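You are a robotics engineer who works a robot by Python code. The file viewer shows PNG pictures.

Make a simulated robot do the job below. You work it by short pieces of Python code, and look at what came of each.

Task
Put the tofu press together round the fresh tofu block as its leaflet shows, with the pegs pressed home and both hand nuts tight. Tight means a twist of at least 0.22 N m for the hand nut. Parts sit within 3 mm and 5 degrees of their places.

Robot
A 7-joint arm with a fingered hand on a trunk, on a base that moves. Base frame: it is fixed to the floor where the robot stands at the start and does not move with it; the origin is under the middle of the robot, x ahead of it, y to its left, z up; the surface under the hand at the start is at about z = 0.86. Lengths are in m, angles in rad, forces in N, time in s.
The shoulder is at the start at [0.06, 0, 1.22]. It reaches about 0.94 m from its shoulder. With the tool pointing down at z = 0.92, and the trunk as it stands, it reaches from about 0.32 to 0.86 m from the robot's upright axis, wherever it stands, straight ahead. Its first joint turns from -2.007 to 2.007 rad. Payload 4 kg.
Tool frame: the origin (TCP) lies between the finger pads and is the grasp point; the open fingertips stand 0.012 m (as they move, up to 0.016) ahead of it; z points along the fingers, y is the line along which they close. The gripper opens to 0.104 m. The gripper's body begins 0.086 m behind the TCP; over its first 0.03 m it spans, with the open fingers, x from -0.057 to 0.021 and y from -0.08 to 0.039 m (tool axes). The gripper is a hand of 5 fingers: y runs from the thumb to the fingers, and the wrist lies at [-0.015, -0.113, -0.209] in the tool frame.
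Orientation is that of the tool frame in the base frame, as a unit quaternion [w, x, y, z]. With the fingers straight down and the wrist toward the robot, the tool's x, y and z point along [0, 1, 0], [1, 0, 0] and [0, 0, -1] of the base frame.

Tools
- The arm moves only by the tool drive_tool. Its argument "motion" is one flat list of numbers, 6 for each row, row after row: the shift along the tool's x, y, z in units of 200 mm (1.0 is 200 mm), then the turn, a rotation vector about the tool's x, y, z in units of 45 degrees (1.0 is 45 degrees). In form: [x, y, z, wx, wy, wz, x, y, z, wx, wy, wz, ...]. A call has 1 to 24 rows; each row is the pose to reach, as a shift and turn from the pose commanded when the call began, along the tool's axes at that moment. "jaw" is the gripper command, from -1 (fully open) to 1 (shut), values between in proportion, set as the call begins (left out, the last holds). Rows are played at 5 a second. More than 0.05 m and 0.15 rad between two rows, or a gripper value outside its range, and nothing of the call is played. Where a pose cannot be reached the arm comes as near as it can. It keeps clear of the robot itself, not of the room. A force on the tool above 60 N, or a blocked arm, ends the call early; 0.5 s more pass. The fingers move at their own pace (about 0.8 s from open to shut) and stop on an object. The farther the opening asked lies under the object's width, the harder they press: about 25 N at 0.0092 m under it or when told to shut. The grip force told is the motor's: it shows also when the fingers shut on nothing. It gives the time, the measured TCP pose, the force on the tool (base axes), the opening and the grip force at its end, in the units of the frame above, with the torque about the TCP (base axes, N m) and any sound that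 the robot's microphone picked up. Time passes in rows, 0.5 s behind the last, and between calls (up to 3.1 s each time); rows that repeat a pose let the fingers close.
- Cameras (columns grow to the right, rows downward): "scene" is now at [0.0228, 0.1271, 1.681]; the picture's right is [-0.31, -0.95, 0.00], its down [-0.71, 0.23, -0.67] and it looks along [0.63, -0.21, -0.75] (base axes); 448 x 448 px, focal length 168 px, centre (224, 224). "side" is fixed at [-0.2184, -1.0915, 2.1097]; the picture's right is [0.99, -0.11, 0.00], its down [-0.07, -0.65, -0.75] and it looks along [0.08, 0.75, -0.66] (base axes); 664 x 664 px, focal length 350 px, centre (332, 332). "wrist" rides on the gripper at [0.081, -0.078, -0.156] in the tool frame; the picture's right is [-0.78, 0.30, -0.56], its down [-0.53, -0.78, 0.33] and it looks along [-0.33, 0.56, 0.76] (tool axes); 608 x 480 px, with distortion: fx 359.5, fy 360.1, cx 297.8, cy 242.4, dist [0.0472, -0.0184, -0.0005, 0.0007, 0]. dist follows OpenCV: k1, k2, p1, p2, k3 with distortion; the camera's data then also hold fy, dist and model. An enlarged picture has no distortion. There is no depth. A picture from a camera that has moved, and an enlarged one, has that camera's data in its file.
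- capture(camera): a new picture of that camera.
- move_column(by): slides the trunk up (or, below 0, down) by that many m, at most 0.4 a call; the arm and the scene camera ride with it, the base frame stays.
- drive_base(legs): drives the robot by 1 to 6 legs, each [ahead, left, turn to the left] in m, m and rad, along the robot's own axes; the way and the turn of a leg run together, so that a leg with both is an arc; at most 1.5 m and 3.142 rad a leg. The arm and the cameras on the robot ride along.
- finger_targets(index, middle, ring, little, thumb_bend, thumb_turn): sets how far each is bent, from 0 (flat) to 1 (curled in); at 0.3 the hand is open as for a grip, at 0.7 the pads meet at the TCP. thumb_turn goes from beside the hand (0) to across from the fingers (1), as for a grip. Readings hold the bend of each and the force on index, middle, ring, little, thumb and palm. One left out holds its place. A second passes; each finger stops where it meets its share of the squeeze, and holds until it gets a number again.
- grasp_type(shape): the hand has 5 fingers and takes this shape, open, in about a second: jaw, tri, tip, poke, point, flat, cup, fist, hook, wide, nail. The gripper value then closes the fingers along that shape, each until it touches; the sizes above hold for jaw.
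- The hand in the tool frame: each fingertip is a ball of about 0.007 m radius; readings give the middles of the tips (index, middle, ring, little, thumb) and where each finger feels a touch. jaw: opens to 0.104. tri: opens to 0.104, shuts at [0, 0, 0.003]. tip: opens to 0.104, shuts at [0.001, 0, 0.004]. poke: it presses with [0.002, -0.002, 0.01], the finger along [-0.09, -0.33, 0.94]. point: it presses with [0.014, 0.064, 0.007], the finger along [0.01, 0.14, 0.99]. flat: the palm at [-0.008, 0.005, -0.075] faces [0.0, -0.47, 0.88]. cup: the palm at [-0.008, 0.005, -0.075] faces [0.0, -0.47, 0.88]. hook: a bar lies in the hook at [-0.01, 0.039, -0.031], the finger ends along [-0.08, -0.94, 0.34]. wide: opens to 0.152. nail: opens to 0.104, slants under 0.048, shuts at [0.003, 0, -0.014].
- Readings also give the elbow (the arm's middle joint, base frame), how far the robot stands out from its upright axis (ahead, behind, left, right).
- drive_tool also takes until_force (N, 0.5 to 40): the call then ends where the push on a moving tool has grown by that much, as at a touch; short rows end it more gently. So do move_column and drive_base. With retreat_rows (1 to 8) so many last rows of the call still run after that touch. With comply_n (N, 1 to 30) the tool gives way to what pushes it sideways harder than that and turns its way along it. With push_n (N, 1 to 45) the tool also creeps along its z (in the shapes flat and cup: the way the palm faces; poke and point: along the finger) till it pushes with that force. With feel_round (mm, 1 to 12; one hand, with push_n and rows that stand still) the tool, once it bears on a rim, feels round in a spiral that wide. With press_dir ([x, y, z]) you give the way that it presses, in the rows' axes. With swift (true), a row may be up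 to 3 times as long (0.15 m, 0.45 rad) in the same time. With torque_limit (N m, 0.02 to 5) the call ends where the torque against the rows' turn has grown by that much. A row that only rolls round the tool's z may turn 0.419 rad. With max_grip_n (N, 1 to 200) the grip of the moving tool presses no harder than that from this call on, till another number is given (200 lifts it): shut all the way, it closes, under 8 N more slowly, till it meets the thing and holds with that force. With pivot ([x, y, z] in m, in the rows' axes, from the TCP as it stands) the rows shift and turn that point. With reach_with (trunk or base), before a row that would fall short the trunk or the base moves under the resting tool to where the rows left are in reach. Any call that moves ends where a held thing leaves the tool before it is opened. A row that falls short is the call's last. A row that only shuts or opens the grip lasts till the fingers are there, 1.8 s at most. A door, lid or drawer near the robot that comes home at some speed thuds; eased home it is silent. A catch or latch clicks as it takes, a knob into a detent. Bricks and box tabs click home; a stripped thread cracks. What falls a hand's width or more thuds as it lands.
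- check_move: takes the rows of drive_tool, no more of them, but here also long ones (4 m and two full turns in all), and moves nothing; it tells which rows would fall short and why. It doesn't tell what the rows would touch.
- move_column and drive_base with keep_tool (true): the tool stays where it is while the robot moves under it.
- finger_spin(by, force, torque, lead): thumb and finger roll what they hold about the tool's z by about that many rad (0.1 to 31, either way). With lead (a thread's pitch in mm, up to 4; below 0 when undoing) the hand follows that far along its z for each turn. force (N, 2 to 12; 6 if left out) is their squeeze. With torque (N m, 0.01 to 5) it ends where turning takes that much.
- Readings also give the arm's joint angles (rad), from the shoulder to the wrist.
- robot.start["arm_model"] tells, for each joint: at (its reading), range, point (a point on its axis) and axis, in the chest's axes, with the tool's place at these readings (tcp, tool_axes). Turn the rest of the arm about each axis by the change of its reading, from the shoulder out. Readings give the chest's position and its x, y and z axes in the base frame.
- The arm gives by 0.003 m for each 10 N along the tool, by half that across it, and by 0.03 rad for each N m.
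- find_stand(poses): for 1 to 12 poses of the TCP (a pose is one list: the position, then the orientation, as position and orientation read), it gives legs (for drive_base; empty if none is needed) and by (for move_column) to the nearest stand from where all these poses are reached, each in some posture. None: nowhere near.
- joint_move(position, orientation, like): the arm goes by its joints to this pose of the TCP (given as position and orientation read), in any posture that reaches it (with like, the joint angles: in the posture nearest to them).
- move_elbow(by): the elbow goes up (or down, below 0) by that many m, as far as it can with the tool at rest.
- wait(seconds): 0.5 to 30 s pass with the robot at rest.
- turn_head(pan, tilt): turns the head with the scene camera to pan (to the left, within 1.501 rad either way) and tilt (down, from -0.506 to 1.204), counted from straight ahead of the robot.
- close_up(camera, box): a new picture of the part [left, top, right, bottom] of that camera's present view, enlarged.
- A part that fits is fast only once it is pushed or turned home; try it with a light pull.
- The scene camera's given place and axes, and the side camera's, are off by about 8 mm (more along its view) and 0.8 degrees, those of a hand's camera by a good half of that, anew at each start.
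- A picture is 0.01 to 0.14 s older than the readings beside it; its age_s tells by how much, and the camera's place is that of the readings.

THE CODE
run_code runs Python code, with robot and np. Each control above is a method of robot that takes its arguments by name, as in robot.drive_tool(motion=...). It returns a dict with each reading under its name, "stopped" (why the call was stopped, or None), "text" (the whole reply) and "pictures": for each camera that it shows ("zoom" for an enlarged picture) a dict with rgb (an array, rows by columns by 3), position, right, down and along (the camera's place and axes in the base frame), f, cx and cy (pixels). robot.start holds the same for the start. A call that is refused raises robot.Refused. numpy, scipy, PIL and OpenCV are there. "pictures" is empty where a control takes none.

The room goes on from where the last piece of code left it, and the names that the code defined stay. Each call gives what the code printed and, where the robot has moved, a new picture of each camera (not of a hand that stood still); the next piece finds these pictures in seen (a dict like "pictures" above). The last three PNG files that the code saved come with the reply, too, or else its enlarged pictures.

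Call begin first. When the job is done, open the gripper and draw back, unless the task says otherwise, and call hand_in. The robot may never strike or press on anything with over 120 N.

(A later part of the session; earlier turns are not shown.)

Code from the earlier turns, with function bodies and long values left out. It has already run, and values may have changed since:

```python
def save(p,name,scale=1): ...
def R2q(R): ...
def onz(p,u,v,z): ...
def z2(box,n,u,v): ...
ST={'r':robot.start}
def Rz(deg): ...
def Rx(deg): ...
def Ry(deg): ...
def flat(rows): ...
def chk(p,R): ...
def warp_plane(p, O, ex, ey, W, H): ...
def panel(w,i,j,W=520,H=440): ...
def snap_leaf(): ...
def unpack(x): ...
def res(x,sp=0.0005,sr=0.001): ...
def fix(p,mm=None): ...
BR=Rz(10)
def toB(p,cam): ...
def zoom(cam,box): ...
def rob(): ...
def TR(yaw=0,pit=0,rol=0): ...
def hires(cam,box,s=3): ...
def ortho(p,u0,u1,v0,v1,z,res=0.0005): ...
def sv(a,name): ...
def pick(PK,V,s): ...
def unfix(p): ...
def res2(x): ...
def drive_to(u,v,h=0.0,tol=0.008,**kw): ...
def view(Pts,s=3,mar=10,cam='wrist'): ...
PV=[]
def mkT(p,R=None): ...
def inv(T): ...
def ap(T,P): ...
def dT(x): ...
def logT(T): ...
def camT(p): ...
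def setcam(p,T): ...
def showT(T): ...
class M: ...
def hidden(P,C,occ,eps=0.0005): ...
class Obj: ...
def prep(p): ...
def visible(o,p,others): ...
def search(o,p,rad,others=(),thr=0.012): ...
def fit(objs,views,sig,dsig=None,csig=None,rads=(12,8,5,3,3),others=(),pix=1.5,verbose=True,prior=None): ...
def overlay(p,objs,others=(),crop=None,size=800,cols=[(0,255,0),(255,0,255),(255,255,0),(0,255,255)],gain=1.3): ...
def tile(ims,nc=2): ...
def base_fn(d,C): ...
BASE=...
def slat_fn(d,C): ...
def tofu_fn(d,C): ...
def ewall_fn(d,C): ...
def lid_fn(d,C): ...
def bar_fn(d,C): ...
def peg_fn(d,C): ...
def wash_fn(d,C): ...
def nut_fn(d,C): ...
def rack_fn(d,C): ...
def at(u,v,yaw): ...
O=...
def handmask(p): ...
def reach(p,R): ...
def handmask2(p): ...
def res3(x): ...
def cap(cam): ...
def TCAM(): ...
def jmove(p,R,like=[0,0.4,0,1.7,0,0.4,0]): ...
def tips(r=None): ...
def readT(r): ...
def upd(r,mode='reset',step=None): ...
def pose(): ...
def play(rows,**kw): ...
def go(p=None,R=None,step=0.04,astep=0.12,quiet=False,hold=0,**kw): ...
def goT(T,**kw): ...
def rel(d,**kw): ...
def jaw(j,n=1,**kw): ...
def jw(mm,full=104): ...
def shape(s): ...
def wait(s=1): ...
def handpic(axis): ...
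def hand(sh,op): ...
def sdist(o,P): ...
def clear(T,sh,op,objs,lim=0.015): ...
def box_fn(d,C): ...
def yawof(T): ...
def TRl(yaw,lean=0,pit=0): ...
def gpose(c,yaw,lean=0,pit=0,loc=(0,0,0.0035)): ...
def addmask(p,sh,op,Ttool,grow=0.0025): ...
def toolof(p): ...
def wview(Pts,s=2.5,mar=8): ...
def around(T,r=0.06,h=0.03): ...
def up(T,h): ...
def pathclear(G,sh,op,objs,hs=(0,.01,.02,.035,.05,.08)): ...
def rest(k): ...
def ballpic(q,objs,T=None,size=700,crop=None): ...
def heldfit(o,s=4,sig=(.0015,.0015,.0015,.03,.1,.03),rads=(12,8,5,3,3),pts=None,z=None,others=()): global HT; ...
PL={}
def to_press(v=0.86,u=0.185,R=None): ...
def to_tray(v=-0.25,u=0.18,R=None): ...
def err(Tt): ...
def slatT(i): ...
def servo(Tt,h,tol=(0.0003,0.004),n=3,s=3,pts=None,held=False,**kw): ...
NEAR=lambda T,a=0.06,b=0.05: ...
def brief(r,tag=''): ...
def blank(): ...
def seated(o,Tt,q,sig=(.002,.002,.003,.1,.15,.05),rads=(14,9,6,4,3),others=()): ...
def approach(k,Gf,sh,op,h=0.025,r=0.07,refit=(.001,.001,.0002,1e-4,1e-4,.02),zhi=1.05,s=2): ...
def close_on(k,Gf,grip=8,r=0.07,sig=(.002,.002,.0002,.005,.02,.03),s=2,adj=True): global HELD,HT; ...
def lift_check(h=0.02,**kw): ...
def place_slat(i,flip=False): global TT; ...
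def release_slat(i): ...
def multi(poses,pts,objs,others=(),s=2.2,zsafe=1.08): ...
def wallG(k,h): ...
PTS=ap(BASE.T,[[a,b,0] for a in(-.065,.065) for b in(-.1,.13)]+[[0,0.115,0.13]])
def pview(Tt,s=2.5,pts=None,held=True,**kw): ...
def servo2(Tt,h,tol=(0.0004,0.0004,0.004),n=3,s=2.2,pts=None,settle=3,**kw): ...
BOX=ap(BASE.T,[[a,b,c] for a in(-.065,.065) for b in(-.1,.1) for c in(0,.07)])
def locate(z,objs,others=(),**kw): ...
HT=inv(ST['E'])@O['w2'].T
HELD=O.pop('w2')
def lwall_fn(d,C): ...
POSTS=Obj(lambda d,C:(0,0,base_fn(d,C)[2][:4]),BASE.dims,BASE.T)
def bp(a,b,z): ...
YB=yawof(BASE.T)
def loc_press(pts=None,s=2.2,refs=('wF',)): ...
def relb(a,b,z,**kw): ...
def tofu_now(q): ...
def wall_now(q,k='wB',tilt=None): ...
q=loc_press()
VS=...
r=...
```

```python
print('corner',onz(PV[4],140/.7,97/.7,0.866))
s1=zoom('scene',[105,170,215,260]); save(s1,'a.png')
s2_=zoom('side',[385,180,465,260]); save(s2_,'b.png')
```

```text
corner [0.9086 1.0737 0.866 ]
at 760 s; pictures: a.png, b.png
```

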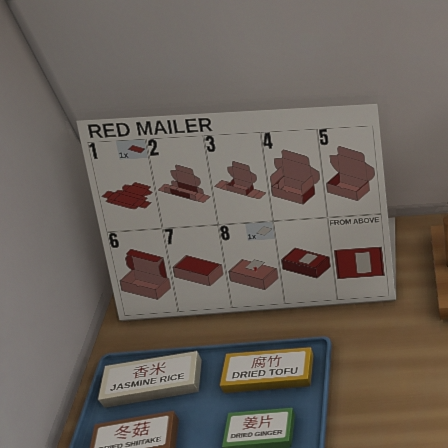

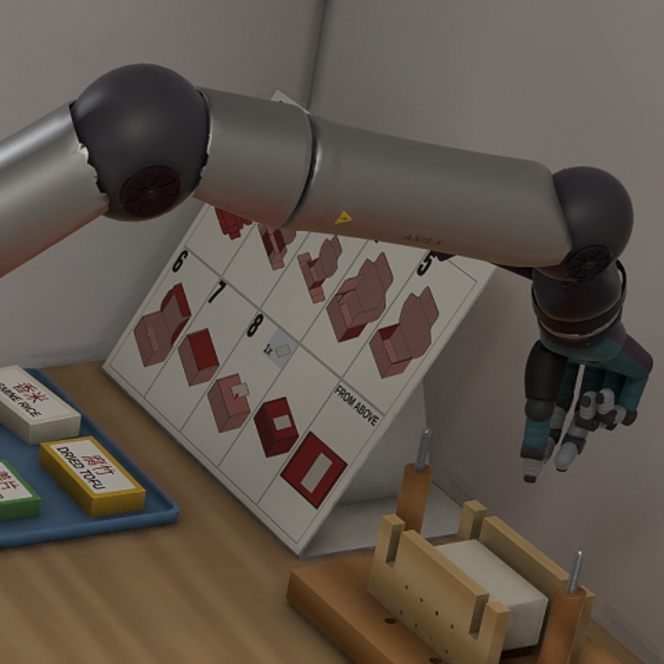

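```python
to_tray(-0.36,0.18)
def ewG(k,off,lean,h=0.060): return lambda: gpose(ap(O[k].T,[0,off,h]),yawof(O[k].T),lean,loc=(-0.0003,-0.001,0.0035))
Gf=ewG('e1',-0.010,-15)
q=approach('e1',Gf,'tri',28,h=0.03,r=0.10,zhi=1.06)
q=close_on('e1',Gf,grip=14,r=0.10,sig=(.002,.001,.0002,.003,.03,.03))
r=rel([0,0,0.025],step=0.002,until_force=5,hold=2); wait(3)
z=heldfit(HELD,s=2.2,sig=(.002,.002,.001,.03,.03,.03),rads=(16,10,6,4,3)); print(ST['r']['touch'])
sv(ballpic(z,[HELD],toolof(z),size=700),'a.png')
```

```text
robot (array([ 0.1549, -0.36  ,  1.2143]), np.float64(-0.03184903334657463))
robot (array([ 0.1795, -0.3593,  1.2146]), np.float64(-0.03184903334657463))
clear {}
 p [ 890.4 -356.   958.1] ypr [-2.1 -0.  14.8] F [-0.7  0.  -0.6] T [-0.02  0.01  0.04] op 0.0288 g 0.0 ff [0.0, 0.0, 0.0, 0.1, 0.0, 0.0]
locate: n 324 med 0.40 tool seen - believed [0.7 0.2 0.2] [ 0.1 -0.3  0.3]
fit n 97 med|r| 0.16 inl 0.99
   p [ 888.5 -346.5  866. ] ypr [-1.84  0.    0.  ] d [-0.  -0.1 -0.  -0.  -0.  -0.5] sd [0.2 0.2 0.2 0.1 0.1 4.9]
J [0.33, 1.019, 0.346, 1.375, 0.225, 0.161, -0.325] elbow [0.5912, -0.3602, 1.3974]
 p [ 888.6 -357.3  927.9] ypr [-2.1 -0.  14.8] F [ 0.6 -0.7  0.4] T [-0.01  0.01  0.02] op 0.0288 g 0.0 ff [0.0, 0.0, 0.0, 0.0, 0.0, 0.0]
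locate: n 326 med 0.37 tool seen - believed [-0.3 -0.3 -1. ] [ 0.1 -0.7 -0.3]
 p [ 888.5 -356.7  928.4] ypr [-1.8 -0.1 15.1] F [0.2 0.1 0.1] T [ 0.   -0.05  0.01] op 0.0065 g 14.0 ff [3.8, 6.6, 0.0, 0.1, 9.8, 0.0]
   touch [[0.0076, 0.004, 0.0039], [-0.0091, 0.0052, 0.0047], None, None, [-0.0005, -0.0068, 0.0033]]
locate: n 222 med 0.61 tool seen - believed [0.1 0.3 0.3] [ 0.  -0.2  2.4]
fit n 88 med|r| 0.27 inl 0.90
   p [ 888.2 -346.5  866. ] ypr [-2.49 -1.16  0.  ] d [ -0.3  -0.   -0.   -0.1 -20.3 -11.3] sd [0.5 0.2 0.2 2.9 6.1 7.4]
in hand p [-6.6 -1.3 64.1] ypr [ 90.47   1.32 164.97]
 p [ 888.8 -356.6  954.5] ypr [-1.7 -0.  15.2] F [-0.8 -0.2 -0.3] T [-0.01 -0.01  0.02] op 0.0065 g 14.3 ff [4.4, 10.0, 0.0, 0.0, 14.5, 0.0]
fit n 112 med|r| 0.24 inl 0.94
   p [ 887.5 -346.2  890.9] ypr [-5.21 -1.   -0.51] d [ -0.8   0.3  -0.1 -10.4   3.1 -47.1] sd [0.3 0.2 0.8 8.9 4.6 5.1]
   in hand p [-6.4 -2.2 64.3] ypr [ 93.13   1.86 164.45] change [-0.8  0.3 -0.1] [-0.6  0.2 -2.7]
[[0.0089, 0.0041, 0.0036], [-0.0048, 0.0029, 0.0045], None, None, [0.001, -0.0086, 0.003]]
at 788 s; pictures: scene, wrist, side, a.png
```

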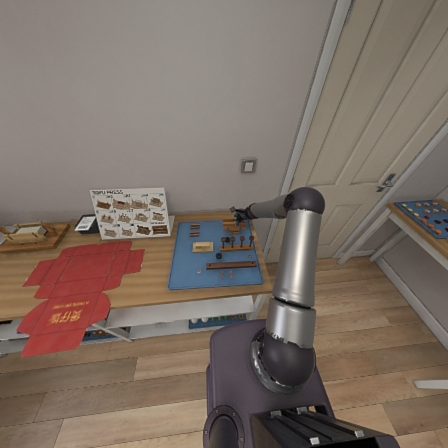

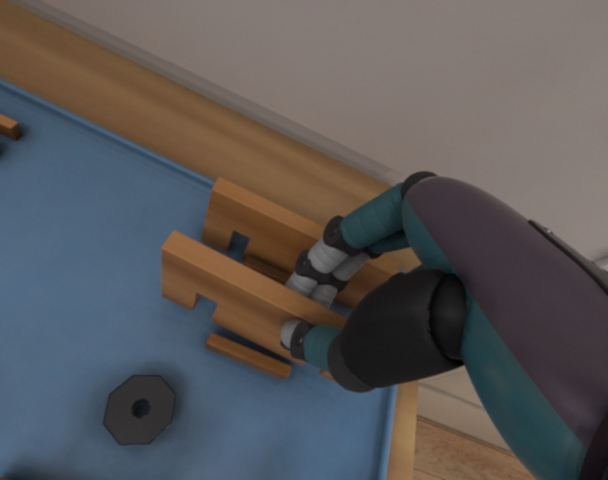

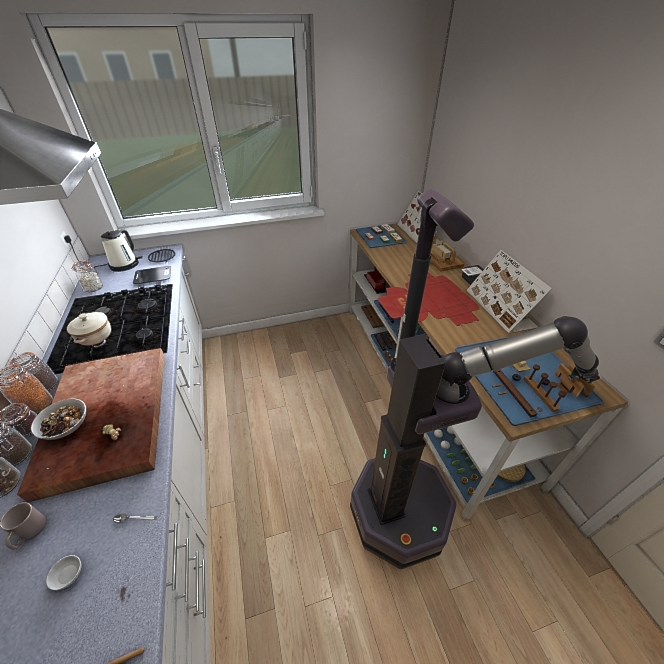

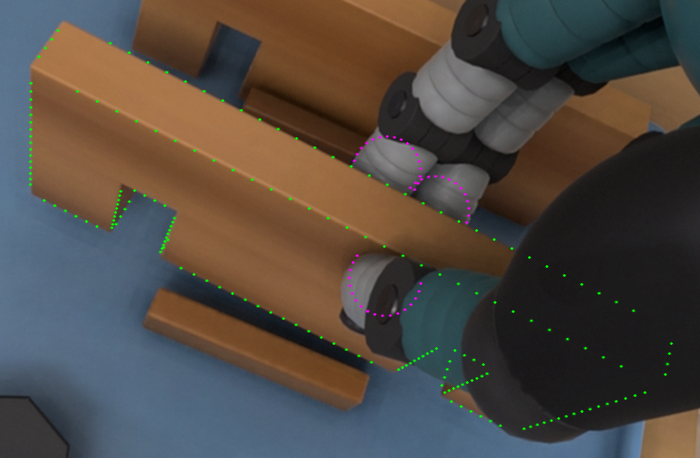

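```python
to_press(v=1.02,u=0.19)
TT=BASE.T@mkT([0.0003,0.0654,0],Rz(-90)); G=TT@inv(HT)
print(pathclear(up(G,0.008),'tri',22,{'B':POSTS,**PL}))
H=G.copy();H[2,3]=1.11
go([0.78,0.95,1.11],H[:3,:3],astep=0.08)
assert reach(H[:3,3],H[:3,:3]) and reach(G[:3,3],G[:3,:3])
goT(H,step=0.02,quiet=True); r=goT(up(G,0.095),step=0.01,until_force=3,hold=1); wait(3)
print(ST['r']['joint angles'],ST['r']['elbow'],ST['r']['finger forces'])
OTH=[BASE]+list(PL.values())
q=pview(TT,2.0,pts=np.vstack([PTS,BOX]),sig=(.002,.002,.0005,.02,.03,.05),rads=(20,14,10,6,4,3))
sv(overlay(q,[BASE,HELD,PL['wF'],PL['wB']],others=PL.values(),size=900,gain=1.2),'a.png')
```

```text
robot (array([0.155 , 1.0199, 1.2123]), np.float64(0.008643600080167957))
robot (array([0.1892, 1.0197, 1.214 ]), np.float64(0.003001225143695052))
[0.792, 0.382, 0.71, 2.056, 0.384, 0.18, -0.436] [0.1744, 0.9703, 1.5393]
{'tofu': (2.8, [-9, 18, 4], 0), 'wF': (7.0, [-9, 33, -8], 0)}
 p [ 780.6  951.6 1110.4] ypr [-84.7   0.7  15.6] F [-0.5  0.3 -0.7] T [-0.02  0.   -0.04] op 0.0057 g 14.2 ff [5.4, 9.0, 0.0, 0.0, 14.4, 0.1]
 p [ 946.8  928.  1049.5] ypr [-84.8   1.   15.4] F [ 0.2  0.1 -0.9] T [-0.    0.03  0.  ] op 0.0045 g 14.1 ff [5.7, 7.8, 0.0, 0.0, 13.5, 0.0]
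[-0.447, 1.255, -1.077, 0.986, 0.469, 0.908, 1.415] [0.3383, 1.2426, 1.3227] [5.7, 7.8, 0.1, 0.0, 13.5, 0.0]
locate: n 586 med 0.47 tool seen - believed [-0.7 -1.1  0. ] [ 0.2  2.7 -1. ]
fit n 113 med|r| 0.50 inl 0.79
   p [952.6 930.  985.6] ypr [-88.23   0.34  -1.13] d [ -0.5  -3.6  -0.1 -14.8   5.5   1.4] sd [0.2 0.3 0.5 9.4 4.9 4.8]
   in hand p [-9.8 -2.9 63.4] ypr [ 93.13   1.54 163.61] change [-0.5 -3.6 -0.1] [-0.8  0.3  0.1]
   part vs target (target axes) mm [ 1.41 -4.46 95.  ] deg [-1.13  0.34 -0.04]
at 814 s; pictures: scene, wrist, side, a.png
```

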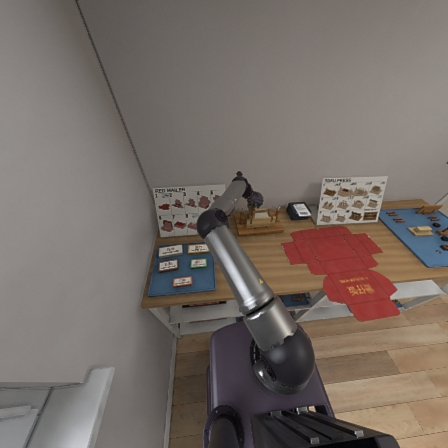

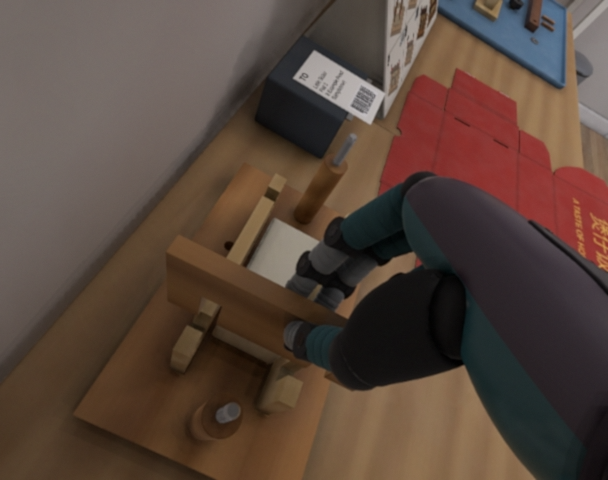

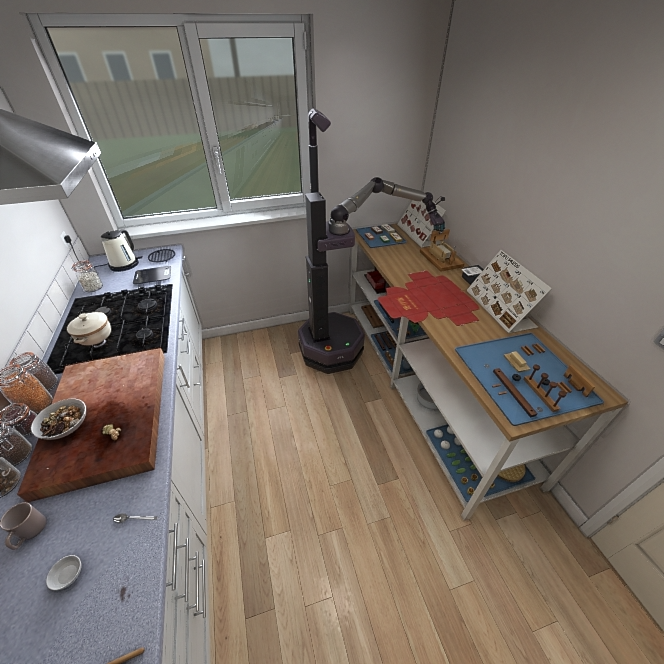

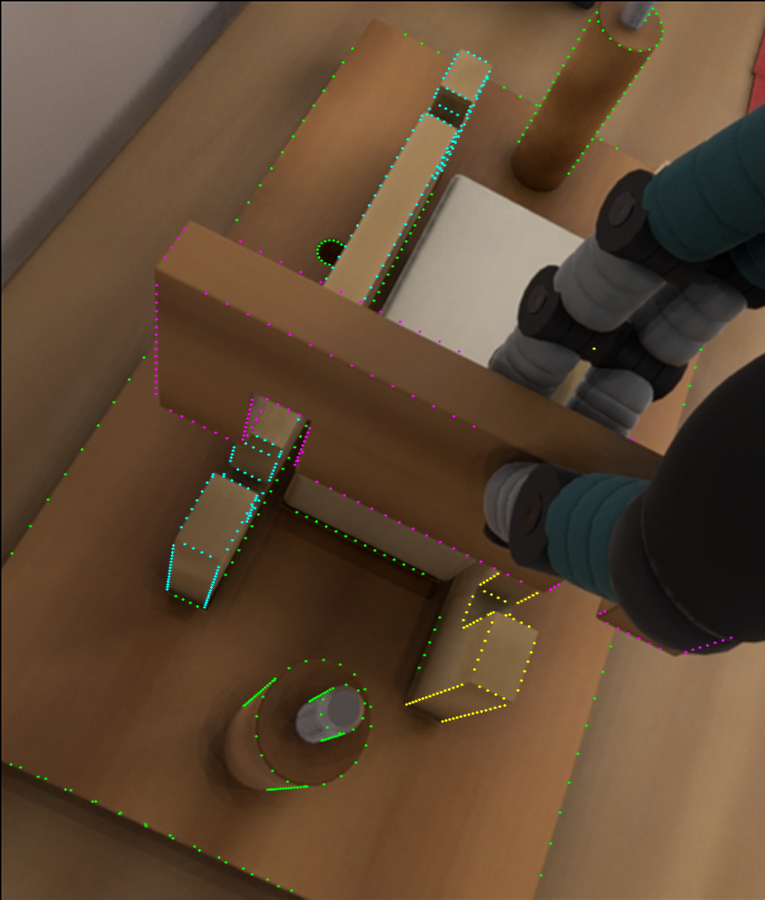

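```python
ES=dict(sig=(.0015,.002,.0005,.015,.02,.03),rads=(12,8,5,3,3))
EP=ap(BASE.T,[[a,b,c] for a in(-.05,.085) for b in(-.06,.135) for c in(0,.07)])
goT(up(TT,0.082)@inv(HT),step=0.004,astep=0.01,quiet=True,until_force=3); wait(2); q=pview(TT,2.2,pts=EP,**ES)
q=servo2(TT,0.074,pts=EP,settle=2,n=3,tol=(0.0004,0.0004,0.007),**ES); print(ST['r']['finger forces'],ST['r']['touch'])
sv(overlay(q,[BASE,HELD,PL['wF'],PL['wB']],others=PL.values(),size=800,gain=1.2),'a.png')
```

```text
locate: n 548 med 0.44 tool seen - believed [ 0.7 -0.1  0.2] [-0.8 -0.3 -0.4]
fit n 113 med|r| 0.32 inl 0.86
   p [957.5 931.5 972.9] ypr [-88.37  -0.    -0.64] d [  0.   -0.5  -0.1 -11.9   1.   -2.6] sd [0.2 0.2 0.5 7.4 4.3 4. ]
   in hand p [-10.4  -2.9  63.3] ypr [ 93.29   1.53 162.93] change [ 0.  -0.5 -0.1] [-0.7  0.1 -0.1]
   part vs target (target axes) mm [ 0.12  0.4  82.3 ] deg [-0.64 -0.   -0.18]
locate: n 534 med 0.47 tool seen - believed [-1.5 -0.3 -0.8] [-1.1  2.2  3.9]
fit n 114 med|r| 0.20 inl 0.89
   p [955.2 931.2 963.5] ypr [-87.98  -0.01  -0.42] d [-0.  -0.1 -0.1 -4.9  0.8 -1. ] sd [0.2 0.2 0.5 6.7 4.2 3.9]
   in hand p [-10.5  -2.9  63.3] ypr [ 93.36   1.5  162.65] change [-0.  -0.1 -0.1] [-0.3  0.  -0.1]
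   part vs target (target axes) mm [ 0.38 -1.82 72.94] deg [-0.42 -0.01  0.21]
locate: n 539 med 0.46 tool seen - believed [0.2 0.4 0.1] [-0.2 -1.8 -0.9]
fit n 112 med|r| 0.24 inl 0.87
   p [957.4 932.3 964.7] ypr [-87.66   0.32   0.12] d [-0.3 -0.1 -0.1 -0.6  5.6 10.3] sd [0.2 0.2 0.5 6.7 4.3 4.1]
   in hand p [-10.6  -3.2  63.4] ypr [ 92.89   1.02 162.6 ] change [-0.3 -0.1 -0.1] [-0.   0.3  0.6]
   part vs target (target axes) mm [-0.7   0.36 74.1 ] deg [0.12 0.32 0.53]
locate: n 528 med 0.46 tool seen - believed [ 0.2  0.5 -0.1] [ 2.  -0.6  0.2]
fit n 112 med|r| 0.35 inl 0.88
   p [958.6 932.4 964.5] ypr [-87.63  -0.02  -0.07] d [-0.1  1.1 -0.1 -2.4 -3.2  9.6] sd [0.2 0.2 0.5 6.8 4.2 4.4]
   in hand p [-9.6 -3.2 63.8] ypr [ 92.31   1.03 162.46] change [-0.1  1.1 -0.1] [-0.1 -0.2  0.5]
   part vs target (target axes) mm [-0.75  1.55 73.89] deg [-0.07 -0.02  0.56]
[5.0, 9.0, 0.0, 0.1, 13.9, 0.0] [[0.0084, 0.0033, 0.0037], [-0.0069, 0.0025, 0.0047], None, None, [0.0002, -0.0087, 0.0028]]
at 826 s; pictures: scene, wrist, side, a.png
```

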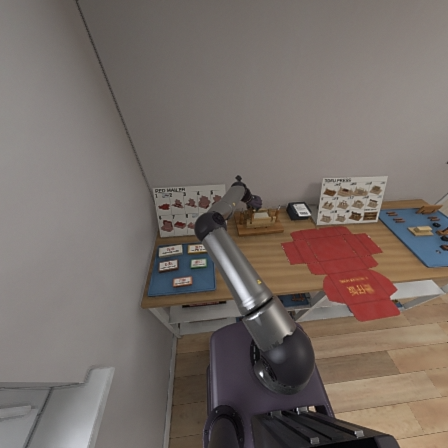

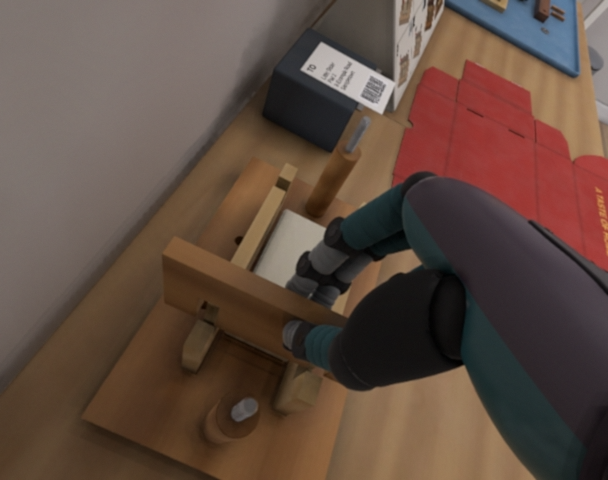

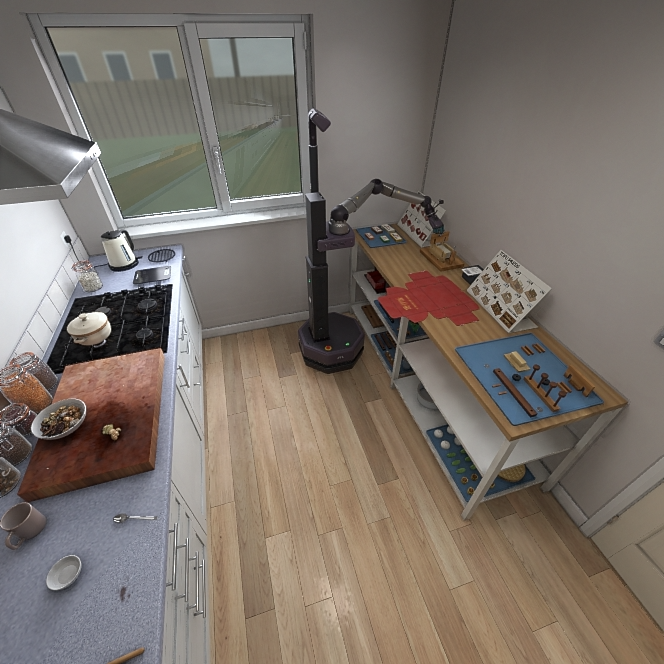

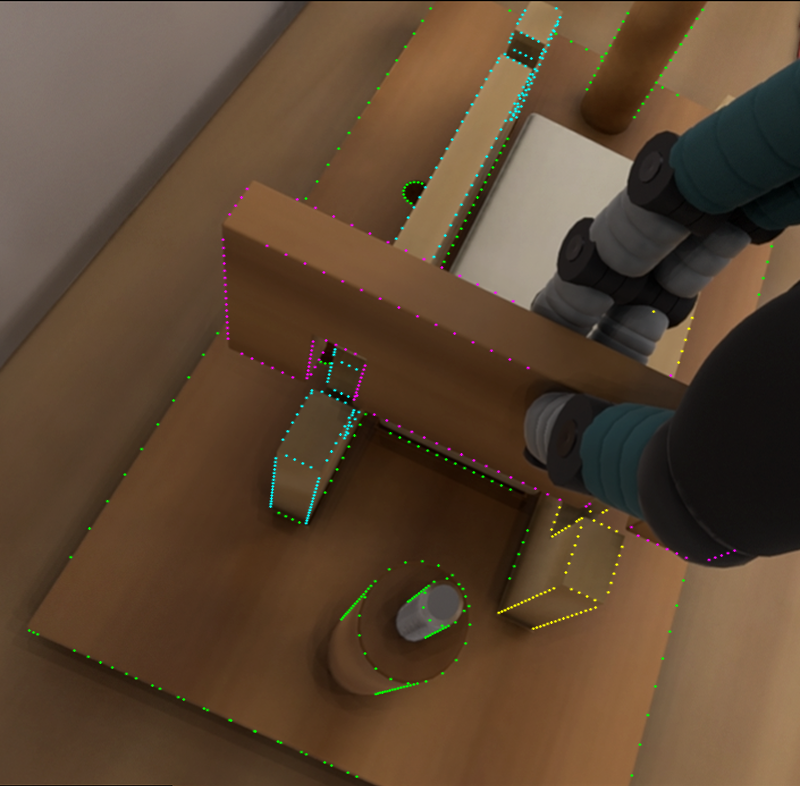

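```python
goT(up(TT,0.073)@inv(HT),step=0.001,astep=0.005,quiet=True)
r=goT(up(TT,0.058)@inv(HT),step=0.0008,until_force=2); wait(1)
q=pview(TT,2.2,pts=EP,**ES); print(ST['r']['finger forces'])
sv(overlay(q,[BASE,HELD,PL['wF'],PL['wB']],others=PL.values(),size=700,gain=1.2),'a.png')
```

```text
p [ 946.2  929.2 1013.3] ypr [-85.5   0.4  17.6] F [ 0.1  0.3 -1.3] T [-0.02 -0.01  0.03] op 0.0037 g 14.3 ff [4.9, 8.3, 0.1, 0.1, 13.2, 0.0]
locate: n 492 med 0.51 tool seen - believed [-0.3 -0.5 -0.2] [-0.5  1.1  0.9]
fit n 109 med|r| 0.59 inl 0.86
   p [955.9 932.1 948.4] ypr [-88.97   0.92  -0.67] d [ -0.9  -0.6  -0.1 -10.5  16.2 -14.7] sd [0.2 0.2 0.5 8.4 4.6 4.4]
   in hand p [-10.1  -4.2  63.7] ypr [ 93.4    0.41 161.87] change [-0.9 -0.6 -0.1] [-0.6  0.9 -0.8]
   part vs target (target axes) mm [-0.52 -1.1  57.82] deg [-0.67  0.92 -0.77]
[4.9, 8.3, 0.0, 0.0, 13.2, 0.0]
at 832 s; pictures: scene, wrist, side, a.png
```

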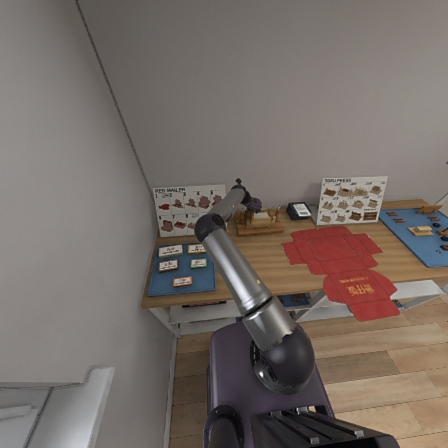

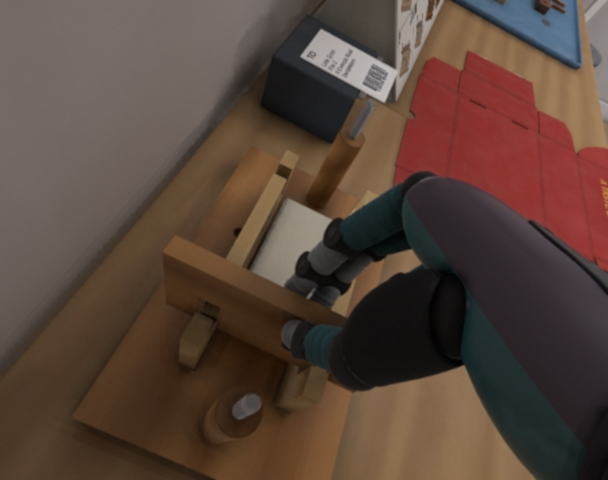

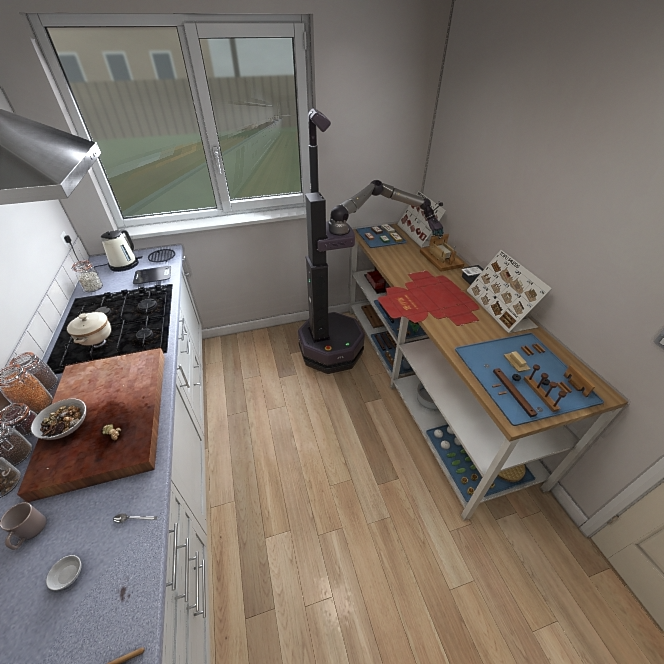

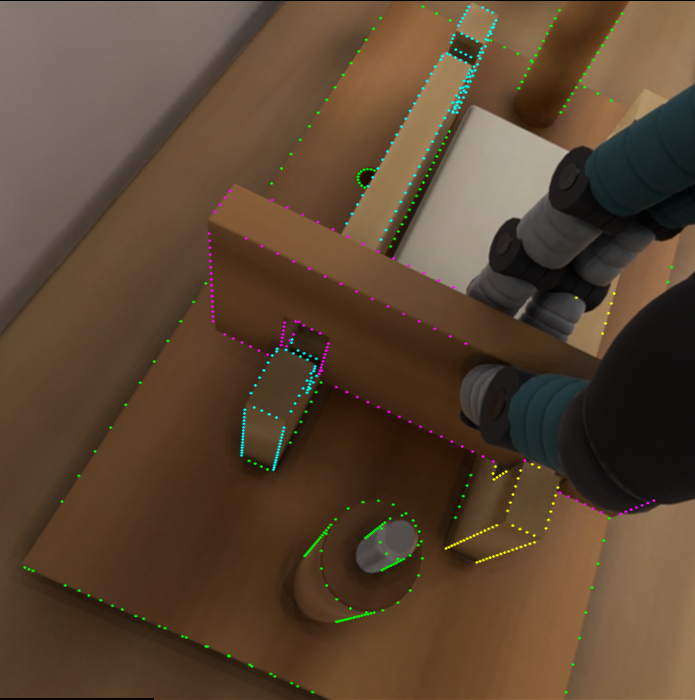

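```python
r=goT(up(TT,0.039)@inv(HT),step=0.001,astep=0.002,until_force=2.5); wait(1)
q=pview(TT,2.2,pts=EP,**ES)
goT(up(TT,0.038)@inv(HT),step=0.0005,astep=0.003,quiet=True)
r=goT(up(TT,0.022)@inv(HT),step=0.0008,until_force=2.5); wait(1)
q=pview(TT,2.2,pts=EP,**ES); print(ST['r']['finger forces'])
sv(overlay(q,[BASE,HELD,PL['wF'],PL['wB']],others=PL.values(),size=700,gain=1.2),'a.png')
```

```text
p [946.6 928.6 992.7] ypr [-85.2  -0.4  18.3] F [-0.1  1.2 -0.6] T [-0.01  0.    0.01] op 0.0051 g 14.7 ff [3.9, 10.7, 0.0, 0.0, 14.6, 0.1]
locate: n 477 med 0.51 tool seen - believed [ 0.3 -0.8 -0.5] [ 1.4 -0.  -2.4]
fit n 103 med|r| 0.33 inl 0.88
   p [957.9 929.3 929. ] ypr [-91.17  -0.57  -0.31] d [  1.4   0.3   0.   -6.1 -11.9 -48.8] sd [0.2 0.3 0.5 8.4 4.4 4.7]
   in hand p [-9.9 -2.7 63.8] ypr [ 95.84   1.93 161.56] change [1.4 0.3 0. ] [-0.4 -0.7 -2.8]
   part vs target (target axes) mm [ 2.29  0.73 38.44] deg [-0.33 -0.57 -2.98]
 p [945.3 930.2 976.5] ypr [-82.1  -0.5  18.5] F [-0.2 -0.4  0.3] T [ 0.01 -0.01 -0.03] op 0.0052 g 14.3 ff [5.0, 8.1, 0.0, 0.1, 12.8, 0.0]
locate: n 379 med 0.88 tool seen - believed [-0.7  0.2 -0. ] [-3.7  1.   1.7]
fit n 90 med|r| 0.38 inl 0.89
   p [955.8 932.6 912.5] ypr [-88.49   1.29   0.55] d [-0.9 -0.3 -0.1 11.  27.4 -6.6] sd [0.2 0.3 0.4 8.3 4.6 4.9]
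   in hand p [-10.1  -3.6  63.9] ypr [ 96.69   0.56 162.22] change [-0.9 -0.3 -0.1] [ 0.6  1.6 -0.4]
   part vs target (target axes) mm [-1.02 -1.21 21.87] deg [ 0.55  1.29 -0.31]
[5.0, 8.2, 0.1, 0.0, 12.8, 0.1]
at 847 s; pictures: scene, wrist, side, a.png
```

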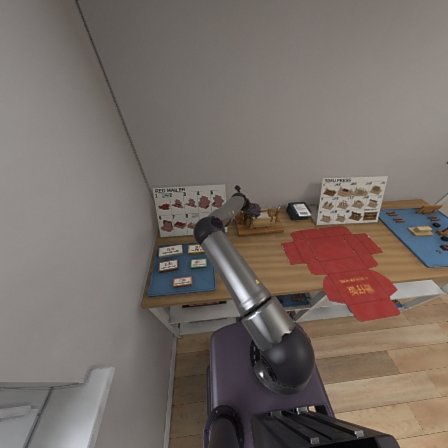

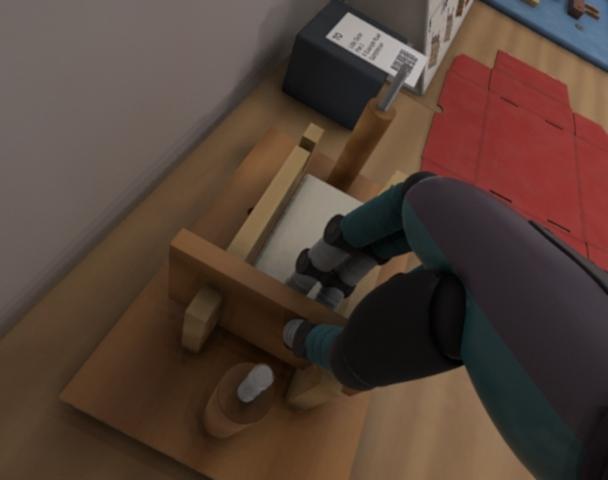

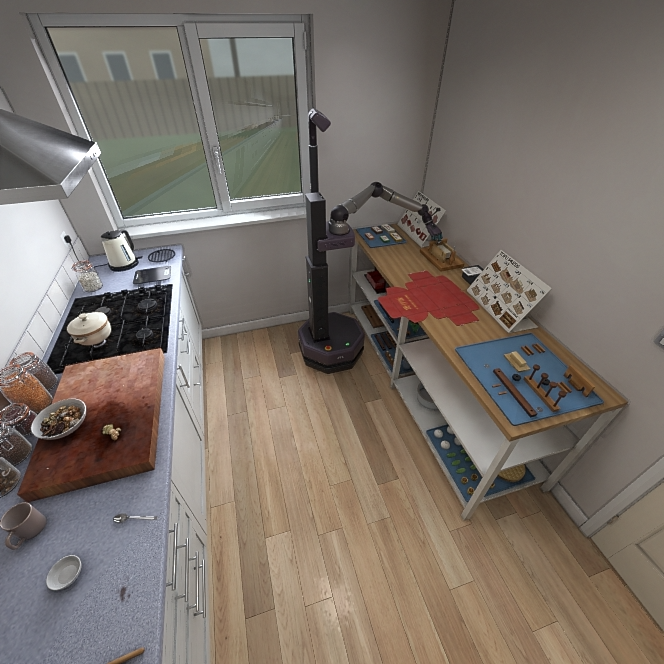

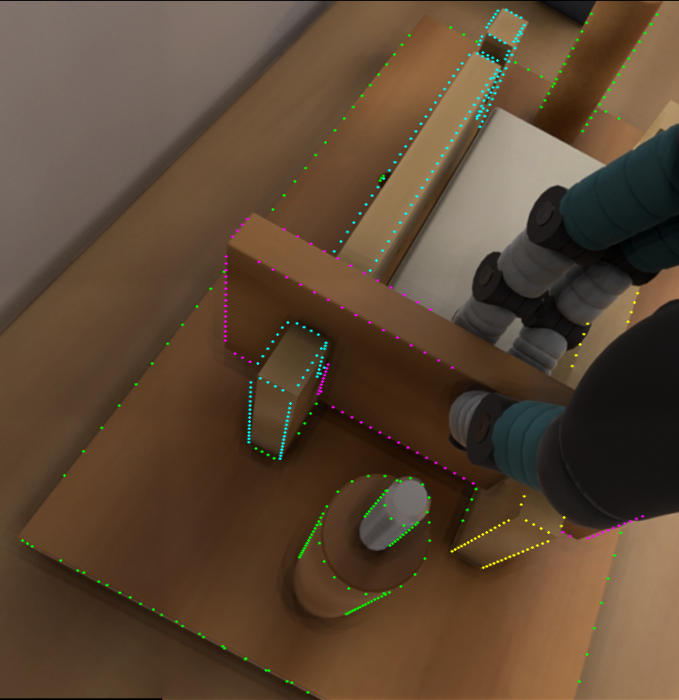

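```python
r=goT(up(TT,0.021)@inv(HT),step=0.0005,astep=0.005,quiet=True)
print(clear(up(TT,0.009)@inv(HT),'tri',20,{'B':POSTS,**PL}))
r=goT(up(TT,0.009)@inv(HT),step=0.0008,until_force=2.5); wait(0.5); print(r['touch'])
r=jaw(jw(20)); brief(r)
r=rel([0,0,0.04],step=0.003,until_force=2.5); rel([0,0,0.07],step=0.015,quiet=True)
HELD.T=TT.copy(); PL['eL']=HELD
z=wview(np.vstack([PTS,BOX]),2.2); q,dd=locate(z,[BASE],others=PL.values())
fit(HELD,[q],(.001,.001,.004,.03,.03,.02),rads=(16,10,6,4,3),others=OTH); print(showT(inv(TT)@HELD.T))
sv(overlay(q,[BASE,HELD,PL['wF'],PL['wB'],PL['tofu']],others=PL.values(),size=800,gain=1.2),'a.png')
```

```text
{'B': (np.float64(9.1), [1, -29, -23]), 'tofu': (np.float64(4.8), [-9, 17, 4]), 'wF': (np.float64(10.7), [-9, 32, -8])}
 p [949.  930.2 965.3] ypr [-81.7  -1.3  18. ] F [-0.6 -0.3  0.1] T [ 0.    0.01 -0.04] op 0.006 g 13.6 ff [5.3, 8.5, 0.0, 0.0, 13.8, 0.0]
[[0.0103, 0.005, 0.0029], [-0.0095, 0.003, 0.0043], None, None, [-0.0012, -0.0083, 0.0041]]
 p [949.7 929.8 965.7] ypr [-81.7  -1.4  18.1] F [-0.  -0.1 -0.1] T [-0.01  0.02  0.  ] op 0.0208 g 0.1 ff [0.0, 0.0, 0.0, 0.1, 0.0, 0.0]
 p [ 947.5  930.8 1005. ] ypr [-81.7  -1.4  18.1] F [ 0.2  0.7 -0.2] T [-0.01 -0.02 -0.02] op 0.0208 g 0.0 ff [0.1, 0.0, 0.0, 0.0, 0.0, 0.1]
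locate: n 248 med 0.27 tool seen - believed [-0.8 -0.4 -0. ] [-0.4 -0.   1.1]
fit n 98 med|r| 0.13 inl 0.99
   p [956.4 931.3 890.3] ypr [-87.92  -0.04  -0.09] d [ 0.3 -0.7 -0.3 -1.6 -0.8  4.7] sd [ 0.5  0.4  1.6 10.9 11.4  5.2]
p [ 0.3 -0.7 -0.3] ypr [ 0.27 -0.04 -0.09]
at 859 s; pictures: scene, wrist, side, a.png
```

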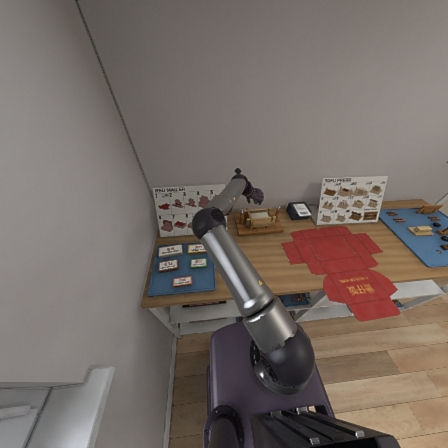

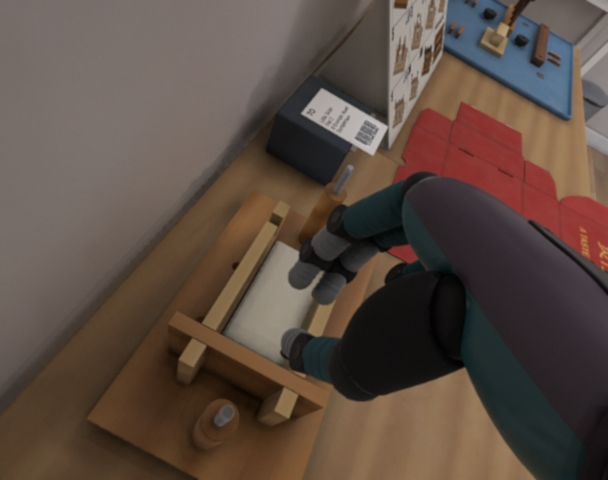

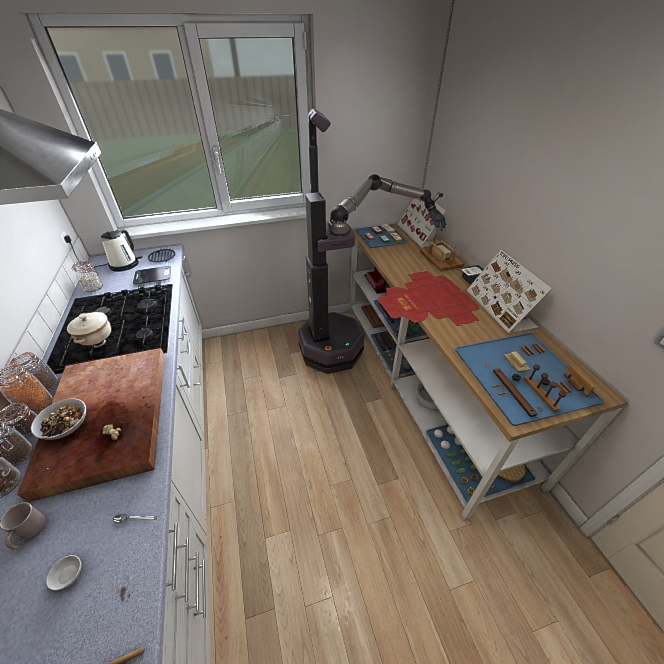

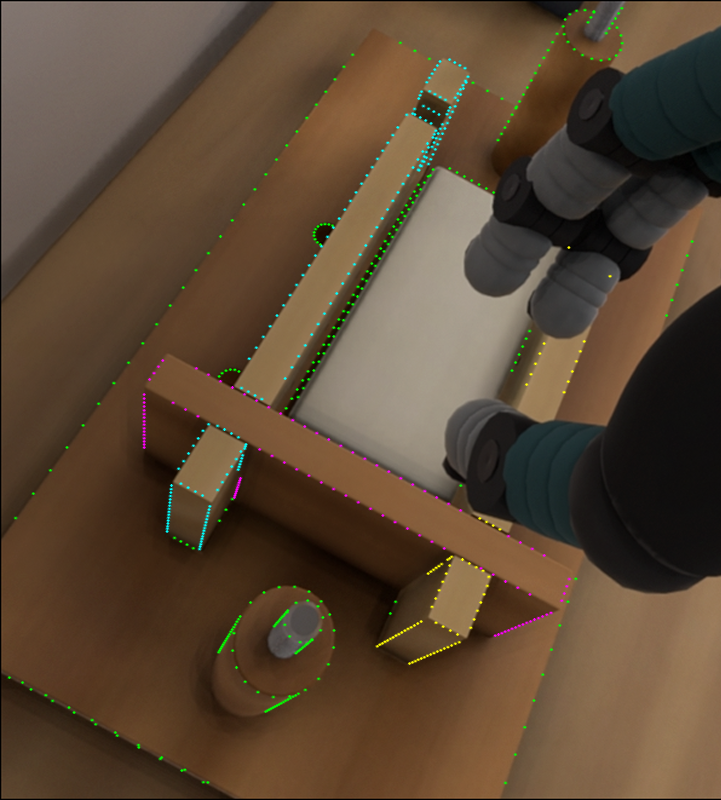

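```python
to_tray(-0.30,0.185)
Gf=ewG('e2',0.008,27,0.059)
q=approach('e2',Gf,'tri',28,h=0.03,r=0.10,zhi=1.06)
q=close_on('e2',Gf,grip=10,r=0.10,sig=(.002,.001,.0002,.003,.03,.03))
r=rel([0,0,0.025],step=0.002,until_force=5,hold=2); wait(3)
z=heldfit(HELD,s=2.2,sig=(.002,.002,.001,.03,.03,.03),rads=(16,10,6,4,3)); print(ST['r']['touch'])
a1=ballpic(z,[HELD],toolof(z),size=500)
to_press(v=0.70,u=0.19)
TT=BASE.T@mkT([0.0002,-0.0657,0],Rz(90)); G=TT@inv(HT)
print(pathclear(up(G,0.010),'tri',22,{'B':POSTS,**PL}))
H=G.copy();H[2,3]=1.10
go([0.78,0.78,1.11],H[:3,:3],astep=0.08)
print(reach(H[:3,3],H[:3,:3]), reach(up(G,0.008)[:3,3],G[:3,:3])); print(ST['r']['joint angles'],ST['r']['elbow'],ST['r']['finger forces'])
sv(a1,'a.png')
```

```text
robot (array([ 0.1553, -0.2998,  1.2134]), np.float64(0.008643600080167957))
robot (array([ 0.1853, -0.2987,  1.2122]), np.float64(0.003001225143695052))
clear {}
   (off the aim by [-0.2 -5.   1.6  0.8 -2.5  0.4] )
 p [ 957.8 -337.8  959.2] ypr [ -1.8   0.1 -27.1] F [0.1 0.5 0.4] T [-0.03  0.01 -0.01] op 0.0277 g 0.0 ff [0.1, 0.1, 0.0, 0.0, 0.1, 0.0]
locate: n 150 med 0.43 tool seen - believed [0.9 0.6 1. ] [-0.1 -0.   0.6]
fit n 150 med|r| 0.43 inl 0.90
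   p [ 953.5 -348.4  866. ] ypr [-1.89 -0.    0.  ] d [ 0.  -0.  -0.  -0.  -0.  -0.3] sd [0.1 0.2 0.2 0.1 0.1 2.3]
J [-0.356, 1.22, -0.576, 1.051, -0.086, 0.37, 0.239] elbow [0.576, -0.0884, 1.3317]
 p [ 955.7 -339.1  928.2] ypr [ -1.9   0.1 -27.2] F [ 0.7 -0.3 -0.6] T [0.03 0.   0.01] op 0.0277 g 0.0 ff [0.1, 0.1, 0.0, 0.1, 0.1, 0.1]
locate: n 110 med 0.46 tool seen - believed [1.4 1.  0.2] [-0.  -0.5  0.9]
 p [ 953.  -341.6  925.8] ypr [ -1.8   0.  -26.7] F [0.1 0.  0.2] T [-0.01  0.02  0.03] op 0.0083 g 10.2 ff [2.3, 2.5, 0.0, 0.0, 4.7, 0.0]
   touch [[0.008, 0.0063, 0.0049], [-0.0091, 0.0059, 0.0039], None, None, [0.0008, -0.0062, 0.0028]]
locate: nothing in view
fit n 117 med|r| 0.54 inl 0.86
   p [ 953.9 -348.   866. ] ypr [-1.75 -0.68 -0.06] d [  0.3   0.4  -0.   -1.1 -11.8   2.4] sd [0.2 0.3 0.2 2.7 6.3 2.8]
in hand p [19.8 -0.6 59.3] ypr [  90.19    0.67 -153.08]
 p [ 954.7 -339.1  952.6] ypr [ -1.8   0.  -26.6] F [-0.1 -0.3 -0.8] T [ 0.04 -0.02  0.02] op 0.0083 g 9.7 ff [5.0, 4.2, 0.1, 0.0, 9.3, 0.0]
fit n 129 med|r| 0.50 inl 0.81
   p [ 954.6 -345.7  890.6] ypr [-0.85 -0.76  1.86] d [ 0.7  2.4 -0.3 32.7 -1.1 15.5] sd [0.3 0.6 0.6 5.2 6.3 2.9]
   in hand p [22.1  0.1 58.4] ypr [  89.43    1.14 -151.22] change [ 0.7  2.4 -0.3] [ 1.9 -0.1  0.9]
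[[0.009, 0.0051, 0.0032], [-0.0079, 0.0056, 0.0041], None, None, [0.0004, -0.0057, 0.0032]]
robot (array([0.1607, 0.694 , 1.2128]), np.float64(-0.5960755743138666))
robot (array([0.1906, 0.7001, 1.2131]), np.float64(-0.0026413458117495736))
[-1.096, 0.552, -1.054, 2.033, -0.284, 0.246, 0.389] [0.1784, 0.9064, 1.5101]
{'B': (7.9, [1, -28, -16], 0), 'tofu': (2.2, [8, 18, 4], 0), 'wF': (5.6, [9, 31, -13], 0)}
 p [ 779.2  780.8 1109.3] ypr [ 90.6   0.6 -28.5] F [-0.7  0.1 -0.8] T [ 0.03  0.02 -0.01] op 0.0059 g 10.5 ff [4.5, 4.4, 0.0, 0.1, 9.1, 0.0]
True True
[0.949, 1.127, 1.456, 1.733, -0.812, 0.661, -1.22] [0.3494, 0.5107, 1.3649] [4.5, 4.4, 0.0, 0.1, 9.1, 0.0]
at 904 s; pictures: scene, wrist, side, a.png
```

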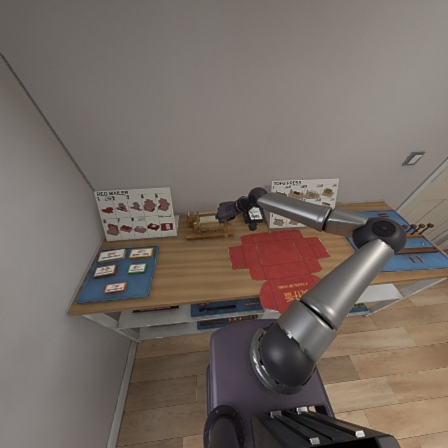

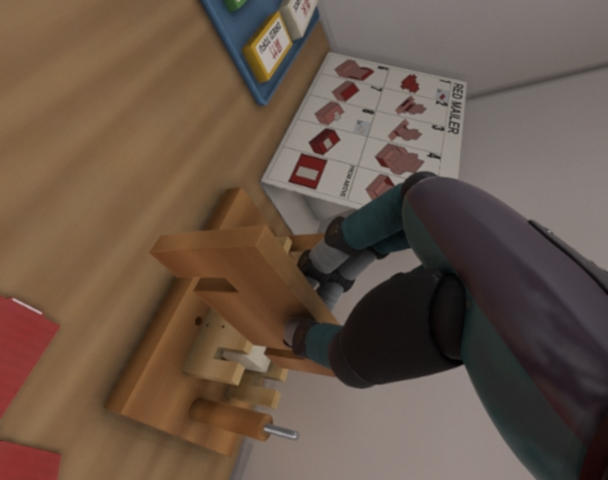

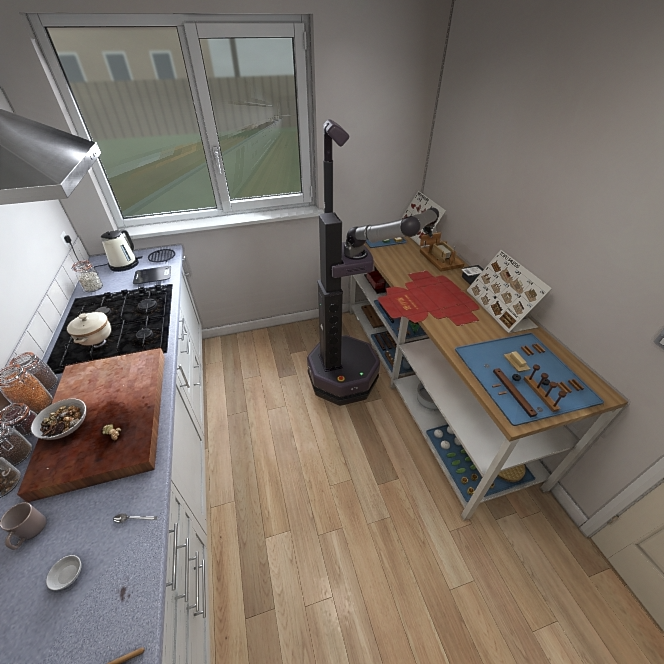

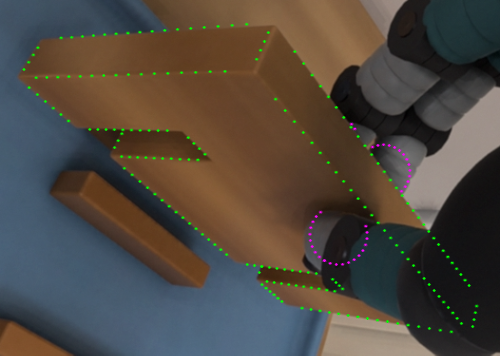

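```python
wait(2); HELD.T=ST['E']@HT
z=wview(HELD.geo(ST['E'][:3,3])[0],2.5,5); Tt=toolof(z); HELD.T=Tt@HT
fit(HELD,[z],(.003,.003,.001,.03,.03,.05),rads=(24,16,10,6,4))
fit(HELD,[z],(.002,.002,.001,.03,.03,.03),dict(el=.0005,eh=.0007,et=.0003,enw=.0005,end=.001),rads=(5,4,3,3)); HT=inv(Tt)@HELD.T; print(showT(HT))
a1=overlay(z,HELD,size=600)
G=TT@inv(HT); H=G.copy();H[2,3]=1.10
goT(H,step=0.02,quiet=True); r=goT(up(G,0.09),step=0.01,until_force=3,hold=1); wait(3)
print(ST['r']['joint angles'],ST['r']['elbow'],ST['r']['finger forces'])
OTH=[BASE]+list(PL.values())
EP=ap(BASE.T,[[a,b,c] for a in(-.09,.06) for b in(-.145,.1) for c in(0,.07)])
q=pview(TT,2.0,pts=EP,sig=(.002,.002,.0005,.02,.03,.05),rads=(20,14,10,6,4,3))
sv(tile([a1,overlay(q,[BASE,HELD,PL['wF'],PL['wB']],others=PL.values(),size=800,gain=1.2)]),'a.png')
```

```text
fit n 137 med|r| 0.29 inl 0.91
   p [ 789.1  780.5 1047.8] ypr [89.62 -0.78 -1.8 ] d [ -0.6  -1.8   0.4 -34.4 -11.2 -37.1] sd [0.3 0.5 0.6 3.3 4.5 2.5]
fit n 136 med|r| 0.19 inl 0.93
   p [ 789.   780.4 1047.9] ypr [89.64 -0.84 -1.87] d [-0.1  0.1  0.2 -1.2 -1.1  0.2] sd [0.4 0.6 0.7 5.1 5.6 2.6]
   {'el': 135.45, 'eh': 68.77, 'et': 11.8, 'enw': 13.21, 'end': 34.93}
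p [20.4 -0.6 58.8] ypr [  91.63    0.77 -153.23]
 p [ 955.   802.9 1042.2] ypr [ 92.9   1.4 -26.7] F [-0.1  0.  -1.3] T [0.03 0.01 0.02] op 0.0071 g 9.9 ff [4.8, 4.6, 0.0, 0.1, 9.2, 0.1]
[0.459, 1.422, 1.368, 0.909, -0.789, 0.934, -1.557] [0.4557, 0.6299, 1.2626] [4.9, 4.0, 0.0, 0.0, 9.2, 0.0]
locate: n 710 med 0.66 tool seen - believed [-0.5  0.5 -0.6] [1.  1.6 2.3]
fit n 133 med|r| 0.25 inl 0.92
   p [961.  800.7 979.3] ypr [93.97  1.03  0.76] d [-1.  -0.2  0.  11.  19.4 35.5] sd [0.2 0.5 0.4 4.  5.9 2.8]
   in hand p [20.2 -1.6 58.9] ypr [  89.31    0.71 -152.63] change [-1.  -0.2  0. ] [0.6 1.1 2. ]
   part vs target (target axes) mm [ 0.11  0.12 88.68] deg [0.74 1.04 2.15]
at 915 s; pictures: scene, wrist, side, a.png
```

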